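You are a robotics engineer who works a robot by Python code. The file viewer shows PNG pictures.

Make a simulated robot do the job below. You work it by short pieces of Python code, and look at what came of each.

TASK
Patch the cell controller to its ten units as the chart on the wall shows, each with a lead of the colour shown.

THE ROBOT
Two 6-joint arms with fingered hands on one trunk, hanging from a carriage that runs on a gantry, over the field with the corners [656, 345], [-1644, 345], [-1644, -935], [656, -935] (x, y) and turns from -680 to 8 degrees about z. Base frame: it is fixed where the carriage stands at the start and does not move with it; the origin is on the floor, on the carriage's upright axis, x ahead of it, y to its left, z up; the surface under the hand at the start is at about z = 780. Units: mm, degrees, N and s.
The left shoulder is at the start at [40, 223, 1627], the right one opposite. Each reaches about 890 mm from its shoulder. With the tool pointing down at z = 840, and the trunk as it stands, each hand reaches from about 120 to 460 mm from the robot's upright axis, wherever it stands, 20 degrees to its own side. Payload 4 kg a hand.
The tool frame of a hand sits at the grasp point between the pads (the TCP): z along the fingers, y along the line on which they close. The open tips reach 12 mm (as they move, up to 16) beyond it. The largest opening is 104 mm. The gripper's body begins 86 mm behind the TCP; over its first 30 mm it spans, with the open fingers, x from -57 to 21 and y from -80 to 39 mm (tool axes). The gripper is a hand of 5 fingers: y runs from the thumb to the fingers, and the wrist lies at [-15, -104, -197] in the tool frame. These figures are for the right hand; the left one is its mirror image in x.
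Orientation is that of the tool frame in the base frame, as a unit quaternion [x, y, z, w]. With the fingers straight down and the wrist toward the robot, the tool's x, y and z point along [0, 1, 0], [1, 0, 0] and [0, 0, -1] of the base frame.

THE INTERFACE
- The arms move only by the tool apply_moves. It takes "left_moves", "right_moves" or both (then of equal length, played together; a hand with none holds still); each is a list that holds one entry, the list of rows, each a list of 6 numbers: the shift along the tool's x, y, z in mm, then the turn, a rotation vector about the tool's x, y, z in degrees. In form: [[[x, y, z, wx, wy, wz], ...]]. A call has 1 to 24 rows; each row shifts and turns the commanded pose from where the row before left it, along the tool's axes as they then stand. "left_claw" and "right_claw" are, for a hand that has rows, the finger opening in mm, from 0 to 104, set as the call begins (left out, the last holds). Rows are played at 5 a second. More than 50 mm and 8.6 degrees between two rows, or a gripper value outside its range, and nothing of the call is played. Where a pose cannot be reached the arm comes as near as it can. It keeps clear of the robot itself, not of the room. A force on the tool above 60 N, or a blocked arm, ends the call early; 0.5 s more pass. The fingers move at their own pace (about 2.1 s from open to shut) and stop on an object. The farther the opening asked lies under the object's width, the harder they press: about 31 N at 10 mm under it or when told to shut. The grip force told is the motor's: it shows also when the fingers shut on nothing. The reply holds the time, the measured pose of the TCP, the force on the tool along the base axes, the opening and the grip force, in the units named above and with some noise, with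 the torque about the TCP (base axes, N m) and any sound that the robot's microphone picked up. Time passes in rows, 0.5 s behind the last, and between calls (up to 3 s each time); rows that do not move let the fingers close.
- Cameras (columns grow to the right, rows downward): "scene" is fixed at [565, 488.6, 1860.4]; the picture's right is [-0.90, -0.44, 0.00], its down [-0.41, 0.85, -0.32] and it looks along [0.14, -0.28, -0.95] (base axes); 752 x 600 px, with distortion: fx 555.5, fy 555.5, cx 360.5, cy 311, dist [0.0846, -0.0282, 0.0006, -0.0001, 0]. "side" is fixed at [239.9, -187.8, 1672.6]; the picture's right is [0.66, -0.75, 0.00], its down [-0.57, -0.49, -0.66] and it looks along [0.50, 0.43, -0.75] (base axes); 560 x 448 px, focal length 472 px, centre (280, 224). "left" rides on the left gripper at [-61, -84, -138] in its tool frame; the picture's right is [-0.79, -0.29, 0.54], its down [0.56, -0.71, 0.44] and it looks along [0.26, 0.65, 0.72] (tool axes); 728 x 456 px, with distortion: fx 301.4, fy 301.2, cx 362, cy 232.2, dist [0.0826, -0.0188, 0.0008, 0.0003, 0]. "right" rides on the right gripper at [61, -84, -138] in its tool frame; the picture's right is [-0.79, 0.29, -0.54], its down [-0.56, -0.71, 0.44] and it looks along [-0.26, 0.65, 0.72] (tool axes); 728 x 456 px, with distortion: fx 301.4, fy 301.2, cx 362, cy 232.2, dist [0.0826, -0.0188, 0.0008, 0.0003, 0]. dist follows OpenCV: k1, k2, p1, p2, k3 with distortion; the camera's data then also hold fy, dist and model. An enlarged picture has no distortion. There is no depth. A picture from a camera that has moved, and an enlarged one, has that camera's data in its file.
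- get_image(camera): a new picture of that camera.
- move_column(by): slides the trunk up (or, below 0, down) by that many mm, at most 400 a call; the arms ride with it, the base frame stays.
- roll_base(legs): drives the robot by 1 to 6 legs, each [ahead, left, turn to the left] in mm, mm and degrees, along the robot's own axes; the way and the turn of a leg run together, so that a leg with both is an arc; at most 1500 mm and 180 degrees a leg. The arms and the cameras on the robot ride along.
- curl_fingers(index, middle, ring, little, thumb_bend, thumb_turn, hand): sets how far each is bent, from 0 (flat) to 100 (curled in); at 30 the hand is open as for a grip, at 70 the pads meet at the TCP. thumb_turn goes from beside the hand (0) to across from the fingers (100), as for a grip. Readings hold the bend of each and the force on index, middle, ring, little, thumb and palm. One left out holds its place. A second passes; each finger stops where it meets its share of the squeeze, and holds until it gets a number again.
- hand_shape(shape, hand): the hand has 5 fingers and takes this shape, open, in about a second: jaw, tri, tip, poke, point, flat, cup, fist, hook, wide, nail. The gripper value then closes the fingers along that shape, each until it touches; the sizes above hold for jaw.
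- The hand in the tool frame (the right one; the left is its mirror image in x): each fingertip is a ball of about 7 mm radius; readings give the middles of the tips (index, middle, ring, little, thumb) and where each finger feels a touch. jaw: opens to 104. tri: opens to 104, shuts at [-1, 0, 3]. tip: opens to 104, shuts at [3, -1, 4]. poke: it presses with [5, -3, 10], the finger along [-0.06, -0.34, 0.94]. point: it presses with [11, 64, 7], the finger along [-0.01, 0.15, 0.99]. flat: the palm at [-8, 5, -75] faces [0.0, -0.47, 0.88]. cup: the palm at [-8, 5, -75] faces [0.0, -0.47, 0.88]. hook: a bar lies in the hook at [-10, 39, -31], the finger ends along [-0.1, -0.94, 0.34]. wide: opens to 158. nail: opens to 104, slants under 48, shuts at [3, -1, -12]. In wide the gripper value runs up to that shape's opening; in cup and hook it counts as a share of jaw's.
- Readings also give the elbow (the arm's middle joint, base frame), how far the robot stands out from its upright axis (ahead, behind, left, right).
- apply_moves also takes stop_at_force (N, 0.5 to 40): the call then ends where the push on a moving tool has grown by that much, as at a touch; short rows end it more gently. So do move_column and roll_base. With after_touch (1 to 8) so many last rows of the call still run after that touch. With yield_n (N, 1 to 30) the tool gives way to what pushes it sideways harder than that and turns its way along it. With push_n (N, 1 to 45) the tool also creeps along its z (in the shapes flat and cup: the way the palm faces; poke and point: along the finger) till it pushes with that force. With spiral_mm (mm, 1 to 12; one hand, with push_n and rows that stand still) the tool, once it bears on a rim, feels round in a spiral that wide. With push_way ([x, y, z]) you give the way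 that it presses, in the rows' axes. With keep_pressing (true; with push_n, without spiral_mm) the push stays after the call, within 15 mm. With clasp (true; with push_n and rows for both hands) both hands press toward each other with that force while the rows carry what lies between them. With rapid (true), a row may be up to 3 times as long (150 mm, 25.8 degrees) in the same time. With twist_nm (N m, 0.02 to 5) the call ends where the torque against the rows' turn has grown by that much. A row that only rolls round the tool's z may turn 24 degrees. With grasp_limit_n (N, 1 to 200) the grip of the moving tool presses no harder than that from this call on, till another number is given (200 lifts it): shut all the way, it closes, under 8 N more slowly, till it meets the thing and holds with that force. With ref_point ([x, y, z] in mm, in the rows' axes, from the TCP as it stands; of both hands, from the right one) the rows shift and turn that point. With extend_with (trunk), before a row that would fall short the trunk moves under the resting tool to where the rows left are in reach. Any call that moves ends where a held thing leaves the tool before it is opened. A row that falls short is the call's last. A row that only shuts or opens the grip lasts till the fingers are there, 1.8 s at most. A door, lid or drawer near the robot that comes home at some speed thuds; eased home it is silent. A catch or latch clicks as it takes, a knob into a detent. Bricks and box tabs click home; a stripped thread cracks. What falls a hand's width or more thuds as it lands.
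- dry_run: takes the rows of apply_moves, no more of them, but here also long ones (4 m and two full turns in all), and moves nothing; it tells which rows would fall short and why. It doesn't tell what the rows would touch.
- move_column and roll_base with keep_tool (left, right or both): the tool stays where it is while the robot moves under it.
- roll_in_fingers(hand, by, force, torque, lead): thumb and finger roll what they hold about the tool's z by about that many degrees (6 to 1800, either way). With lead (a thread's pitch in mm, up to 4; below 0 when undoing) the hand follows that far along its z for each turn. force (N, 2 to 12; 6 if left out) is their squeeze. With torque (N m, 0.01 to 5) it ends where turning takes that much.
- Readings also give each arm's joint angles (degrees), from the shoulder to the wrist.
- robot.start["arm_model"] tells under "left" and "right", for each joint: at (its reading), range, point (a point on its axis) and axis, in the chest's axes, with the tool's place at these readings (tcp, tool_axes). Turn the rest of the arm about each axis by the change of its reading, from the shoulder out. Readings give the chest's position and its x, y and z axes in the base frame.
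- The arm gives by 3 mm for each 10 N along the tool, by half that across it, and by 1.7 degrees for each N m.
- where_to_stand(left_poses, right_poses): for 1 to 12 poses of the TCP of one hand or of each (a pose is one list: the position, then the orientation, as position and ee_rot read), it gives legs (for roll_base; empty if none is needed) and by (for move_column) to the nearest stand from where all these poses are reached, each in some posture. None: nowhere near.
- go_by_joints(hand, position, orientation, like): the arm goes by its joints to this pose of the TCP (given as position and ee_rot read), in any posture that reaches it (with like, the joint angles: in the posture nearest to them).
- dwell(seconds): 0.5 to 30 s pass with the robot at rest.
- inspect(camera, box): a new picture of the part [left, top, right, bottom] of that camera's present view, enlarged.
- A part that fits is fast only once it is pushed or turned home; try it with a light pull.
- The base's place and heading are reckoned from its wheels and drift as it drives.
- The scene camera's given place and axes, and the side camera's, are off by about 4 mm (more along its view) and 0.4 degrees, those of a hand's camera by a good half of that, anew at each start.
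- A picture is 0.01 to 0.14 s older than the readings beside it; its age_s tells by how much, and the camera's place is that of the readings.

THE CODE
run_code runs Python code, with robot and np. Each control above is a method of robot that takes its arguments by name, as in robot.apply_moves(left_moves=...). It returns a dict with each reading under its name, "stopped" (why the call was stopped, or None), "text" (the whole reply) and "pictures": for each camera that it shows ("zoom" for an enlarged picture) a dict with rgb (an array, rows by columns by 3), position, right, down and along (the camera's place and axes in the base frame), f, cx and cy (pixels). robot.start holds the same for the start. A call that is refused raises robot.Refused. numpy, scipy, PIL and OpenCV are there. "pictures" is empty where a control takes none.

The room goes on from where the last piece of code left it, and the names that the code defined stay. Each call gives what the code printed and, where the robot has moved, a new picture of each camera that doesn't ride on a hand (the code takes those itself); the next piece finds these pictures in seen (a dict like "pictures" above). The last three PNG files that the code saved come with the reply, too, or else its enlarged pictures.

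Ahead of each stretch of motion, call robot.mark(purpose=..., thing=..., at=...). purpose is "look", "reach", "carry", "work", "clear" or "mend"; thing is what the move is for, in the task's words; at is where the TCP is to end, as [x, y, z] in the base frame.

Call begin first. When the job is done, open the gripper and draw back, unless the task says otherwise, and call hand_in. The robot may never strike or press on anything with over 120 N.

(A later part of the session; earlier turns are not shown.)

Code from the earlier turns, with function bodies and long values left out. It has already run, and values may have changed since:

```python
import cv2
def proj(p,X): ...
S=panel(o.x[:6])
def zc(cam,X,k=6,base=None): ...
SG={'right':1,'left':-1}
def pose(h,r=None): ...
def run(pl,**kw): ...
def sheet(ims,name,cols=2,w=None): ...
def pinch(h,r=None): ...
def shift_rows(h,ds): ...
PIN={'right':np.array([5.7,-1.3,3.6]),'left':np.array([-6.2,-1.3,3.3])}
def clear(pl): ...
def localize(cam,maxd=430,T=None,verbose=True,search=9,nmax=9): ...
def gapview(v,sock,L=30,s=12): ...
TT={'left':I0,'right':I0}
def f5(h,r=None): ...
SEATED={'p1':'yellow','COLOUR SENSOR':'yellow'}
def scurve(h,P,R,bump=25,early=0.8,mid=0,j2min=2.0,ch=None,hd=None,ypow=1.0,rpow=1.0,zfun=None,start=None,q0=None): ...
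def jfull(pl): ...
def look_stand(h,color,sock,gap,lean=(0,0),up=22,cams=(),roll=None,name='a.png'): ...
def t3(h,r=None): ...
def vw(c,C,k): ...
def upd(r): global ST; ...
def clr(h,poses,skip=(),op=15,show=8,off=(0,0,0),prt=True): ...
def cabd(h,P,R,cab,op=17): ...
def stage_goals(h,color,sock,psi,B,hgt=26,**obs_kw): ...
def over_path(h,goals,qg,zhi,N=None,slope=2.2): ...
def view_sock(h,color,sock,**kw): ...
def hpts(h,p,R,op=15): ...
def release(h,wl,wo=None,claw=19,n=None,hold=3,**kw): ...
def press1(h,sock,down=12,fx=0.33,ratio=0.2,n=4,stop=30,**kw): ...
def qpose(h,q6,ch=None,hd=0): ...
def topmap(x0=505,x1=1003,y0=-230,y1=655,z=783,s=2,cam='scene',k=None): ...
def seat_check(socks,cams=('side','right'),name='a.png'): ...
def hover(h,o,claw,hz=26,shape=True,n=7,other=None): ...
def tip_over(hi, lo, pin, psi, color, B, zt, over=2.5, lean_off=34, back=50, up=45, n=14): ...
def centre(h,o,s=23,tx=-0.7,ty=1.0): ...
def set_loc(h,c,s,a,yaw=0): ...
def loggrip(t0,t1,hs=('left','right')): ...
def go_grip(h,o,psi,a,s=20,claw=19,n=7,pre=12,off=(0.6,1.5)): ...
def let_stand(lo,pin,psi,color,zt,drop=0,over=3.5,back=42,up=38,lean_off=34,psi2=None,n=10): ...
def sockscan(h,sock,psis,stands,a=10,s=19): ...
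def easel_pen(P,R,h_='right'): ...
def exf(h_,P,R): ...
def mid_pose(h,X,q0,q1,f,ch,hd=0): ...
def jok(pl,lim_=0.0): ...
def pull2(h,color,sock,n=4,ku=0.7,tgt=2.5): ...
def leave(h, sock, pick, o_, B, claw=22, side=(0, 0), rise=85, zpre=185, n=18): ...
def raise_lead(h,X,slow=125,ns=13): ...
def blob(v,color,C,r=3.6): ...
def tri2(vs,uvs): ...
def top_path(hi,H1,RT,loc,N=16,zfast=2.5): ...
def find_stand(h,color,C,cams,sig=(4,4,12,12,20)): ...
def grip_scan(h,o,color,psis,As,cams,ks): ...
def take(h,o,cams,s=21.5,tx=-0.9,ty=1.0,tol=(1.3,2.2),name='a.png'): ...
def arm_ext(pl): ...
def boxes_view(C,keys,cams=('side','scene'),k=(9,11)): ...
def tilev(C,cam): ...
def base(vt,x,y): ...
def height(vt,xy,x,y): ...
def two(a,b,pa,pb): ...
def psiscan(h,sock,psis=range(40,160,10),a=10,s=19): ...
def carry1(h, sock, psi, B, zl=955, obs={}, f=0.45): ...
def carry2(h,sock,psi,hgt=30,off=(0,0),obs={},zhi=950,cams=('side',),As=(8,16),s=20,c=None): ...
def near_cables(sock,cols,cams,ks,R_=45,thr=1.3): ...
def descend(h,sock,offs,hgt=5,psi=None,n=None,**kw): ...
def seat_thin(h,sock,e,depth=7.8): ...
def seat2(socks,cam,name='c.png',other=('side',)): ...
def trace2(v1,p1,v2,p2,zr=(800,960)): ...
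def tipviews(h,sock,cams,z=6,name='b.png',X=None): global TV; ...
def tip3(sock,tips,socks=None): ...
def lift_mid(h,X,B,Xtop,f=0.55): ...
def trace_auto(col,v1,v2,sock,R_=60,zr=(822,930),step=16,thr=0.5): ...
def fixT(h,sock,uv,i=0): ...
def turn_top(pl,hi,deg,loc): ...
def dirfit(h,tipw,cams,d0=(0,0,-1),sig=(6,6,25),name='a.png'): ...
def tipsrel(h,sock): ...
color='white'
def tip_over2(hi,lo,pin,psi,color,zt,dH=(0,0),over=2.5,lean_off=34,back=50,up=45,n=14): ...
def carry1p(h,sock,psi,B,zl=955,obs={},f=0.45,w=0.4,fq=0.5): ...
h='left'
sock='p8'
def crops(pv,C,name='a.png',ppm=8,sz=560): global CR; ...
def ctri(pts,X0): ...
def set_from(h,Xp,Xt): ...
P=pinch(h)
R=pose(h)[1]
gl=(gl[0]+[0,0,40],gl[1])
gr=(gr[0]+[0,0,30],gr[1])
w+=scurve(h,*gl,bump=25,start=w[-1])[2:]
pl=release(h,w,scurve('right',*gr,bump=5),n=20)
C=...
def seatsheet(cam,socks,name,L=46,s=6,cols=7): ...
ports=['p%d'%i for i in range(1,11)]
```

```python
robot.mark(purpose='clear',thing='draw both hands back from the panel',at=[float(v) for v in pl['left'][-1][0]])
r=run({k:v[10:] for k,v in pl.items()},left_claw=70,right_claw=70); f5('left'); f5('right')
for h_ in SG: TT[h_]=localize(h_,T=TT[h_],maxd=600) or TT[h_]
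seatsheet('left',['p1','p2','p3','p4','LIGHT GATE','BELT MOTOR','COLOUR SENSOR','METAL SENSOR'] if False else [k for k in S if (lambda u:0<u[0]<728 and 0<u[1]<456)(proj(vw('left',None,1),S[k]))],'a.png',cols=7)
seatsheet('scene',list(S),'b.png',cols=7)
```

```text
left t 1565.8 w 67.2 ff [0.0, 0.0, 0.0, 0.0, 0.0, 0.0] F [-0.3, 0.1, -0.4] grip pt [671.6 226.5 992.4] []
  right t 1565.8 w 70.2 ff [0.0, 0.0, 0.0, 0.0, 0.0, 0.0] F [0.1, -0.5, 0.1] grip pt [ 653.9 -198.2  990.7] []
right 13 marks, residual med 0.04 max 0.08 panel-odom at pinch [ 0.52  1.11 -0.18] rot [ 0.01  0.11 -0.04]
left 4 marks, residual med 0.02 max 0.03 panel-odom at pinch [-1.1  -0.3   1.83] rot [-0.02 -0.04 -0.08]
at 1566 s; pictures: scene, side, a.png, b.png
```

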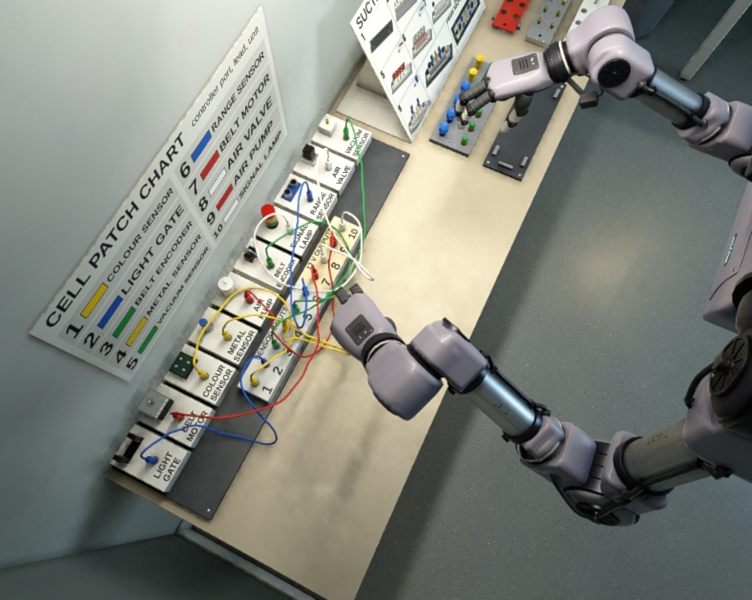

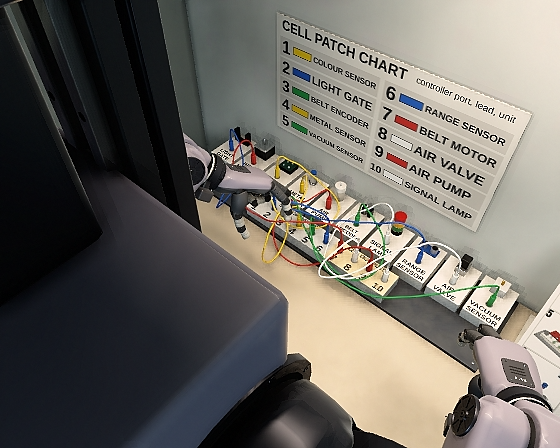

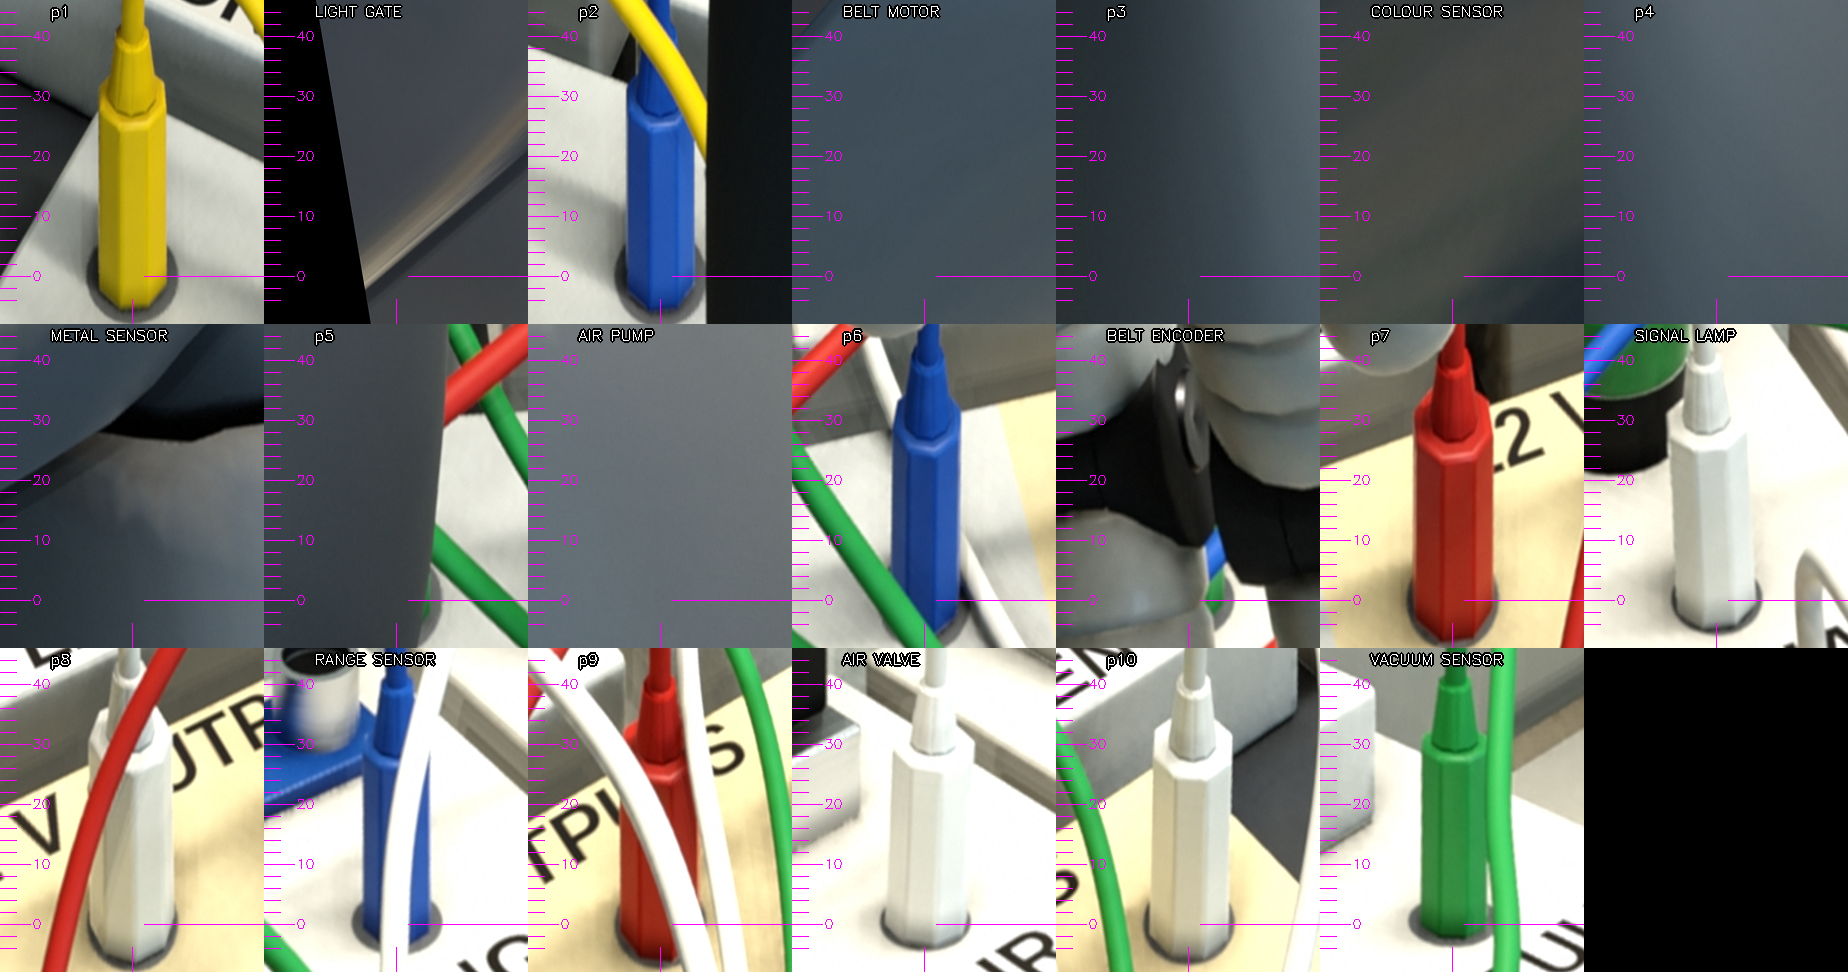

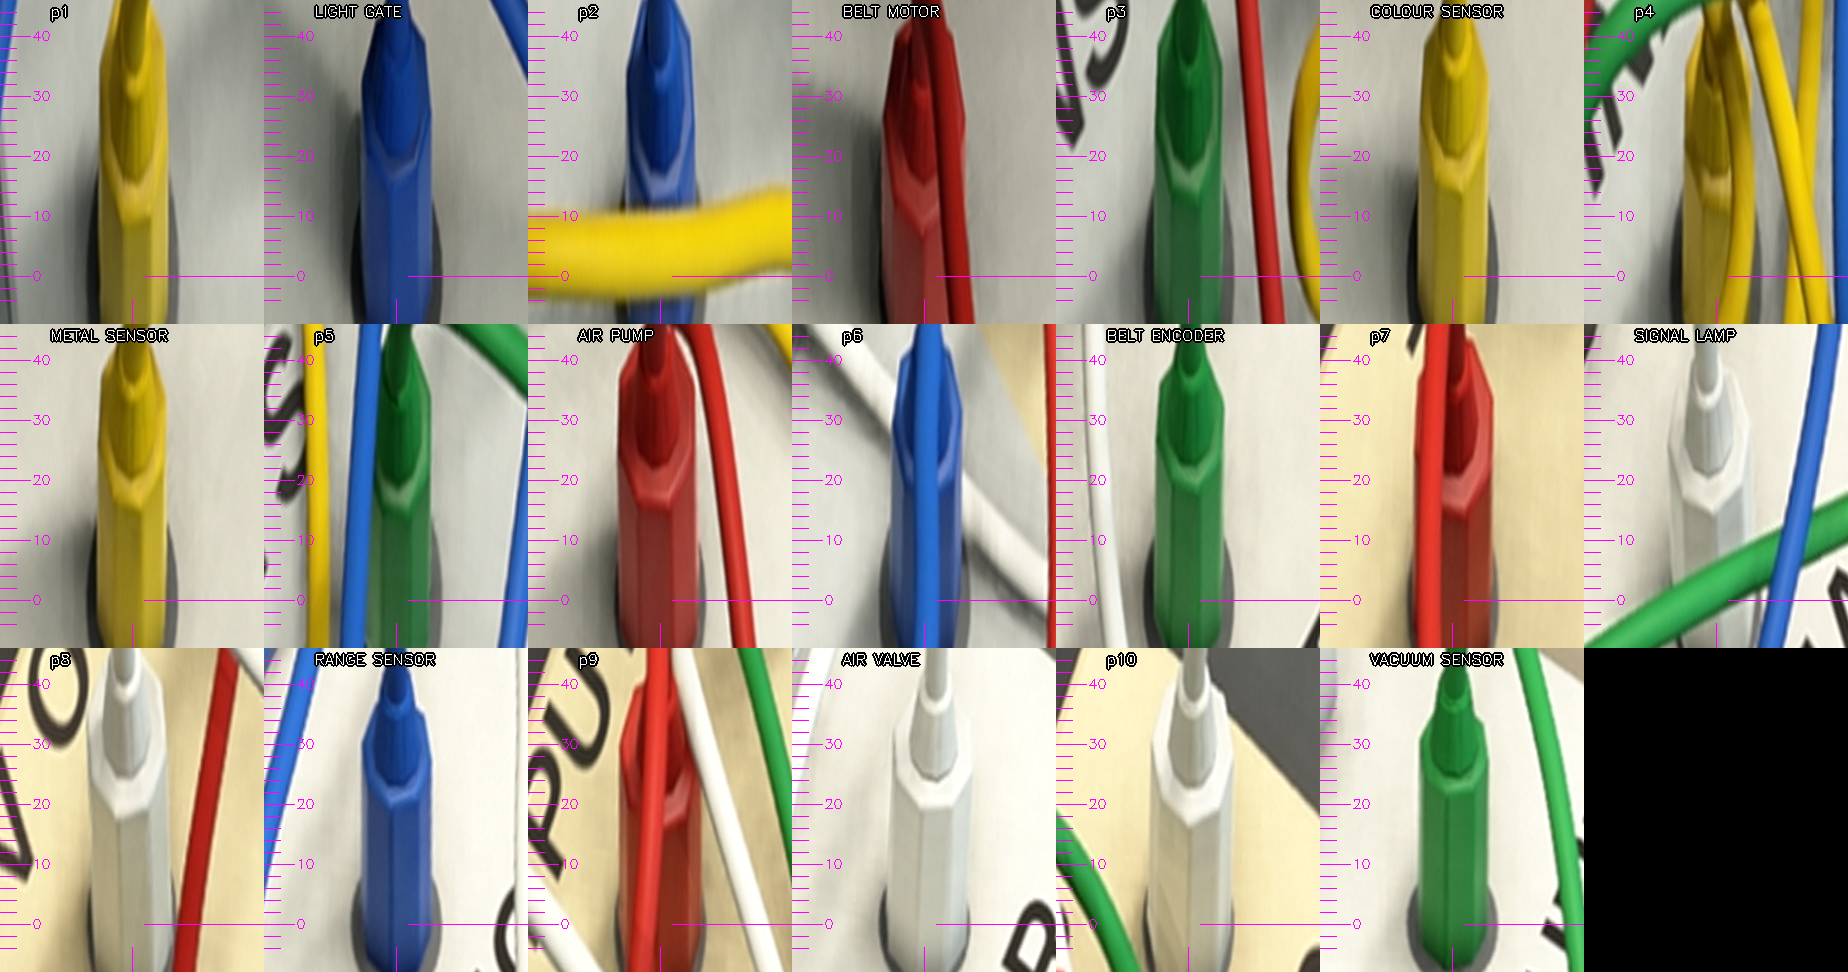

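```python
seatsheet('side',['LIGHT GATE','BELT MOTOR','COLOUR SENSOR','METAL SENSOR','AIR PUMP','VACUUM SENSOR','AIR VALVE'],'a.png',cols=7)
sheet([zc('scene',np.array([860,400,850.]),3),zc('scene',np.array([860,60,850.]),3)],'b.png',2)
sheet([zc('side',np.array([1003,230,1080.]),2),zc('side',np.array([850,130,850.]),2.5),vw('right',np.array([850,230,850.]),2.2)],'c.png',3)
```

```text
at 1566 s; pictures: a.png, b.png
```

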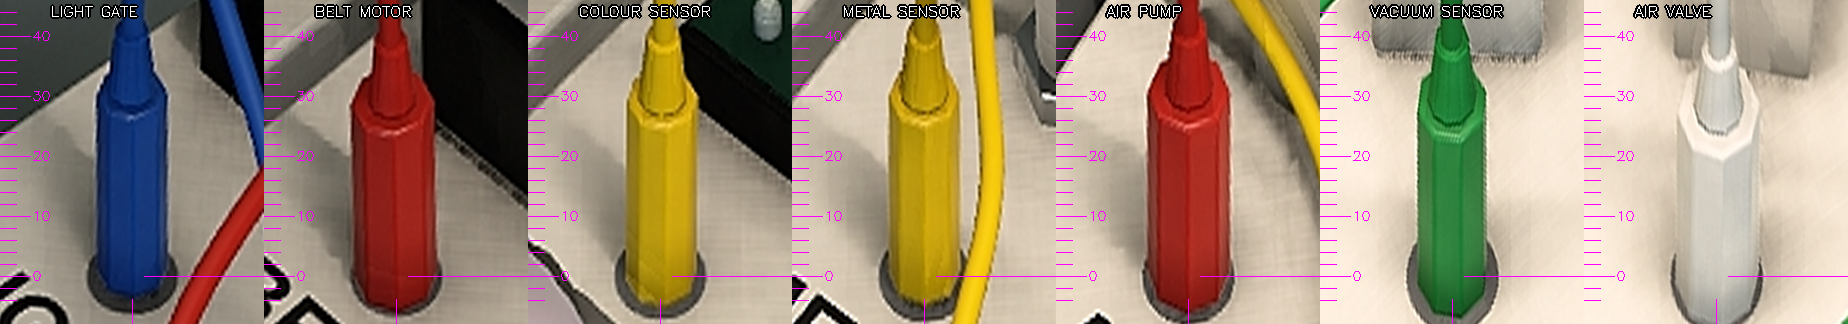

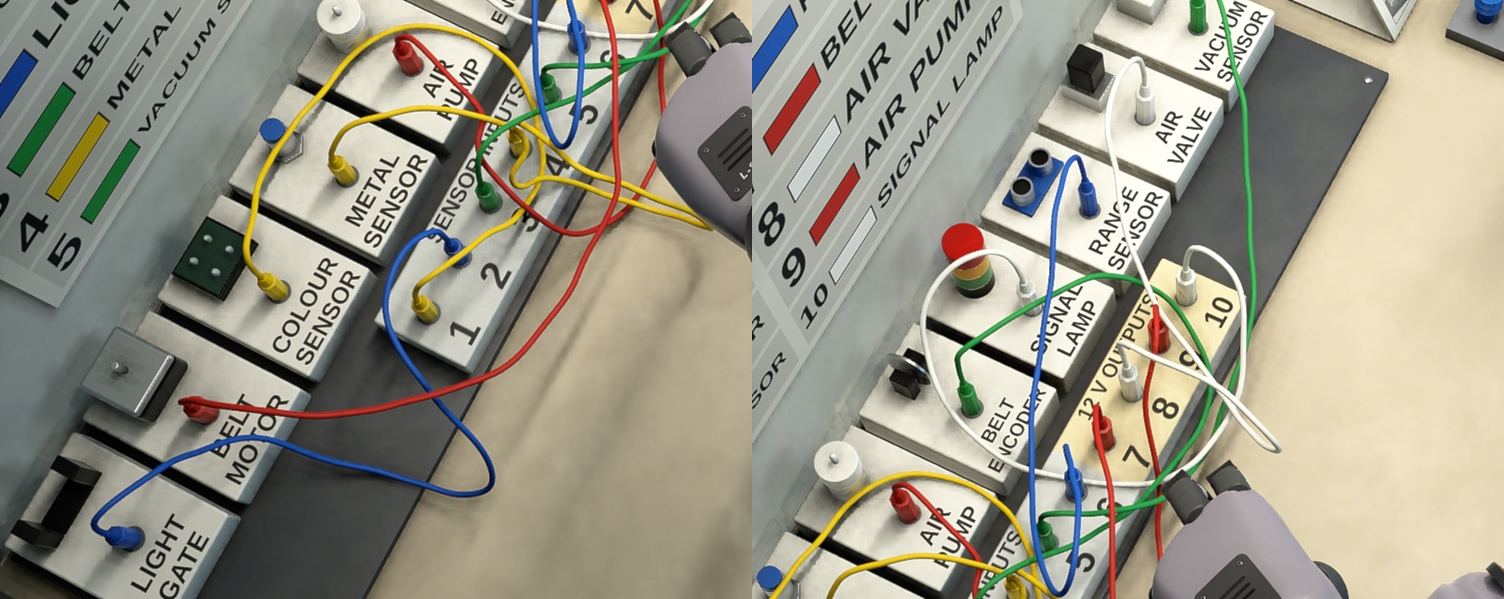

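Request:
hand_in()

```text
Handed in.
```

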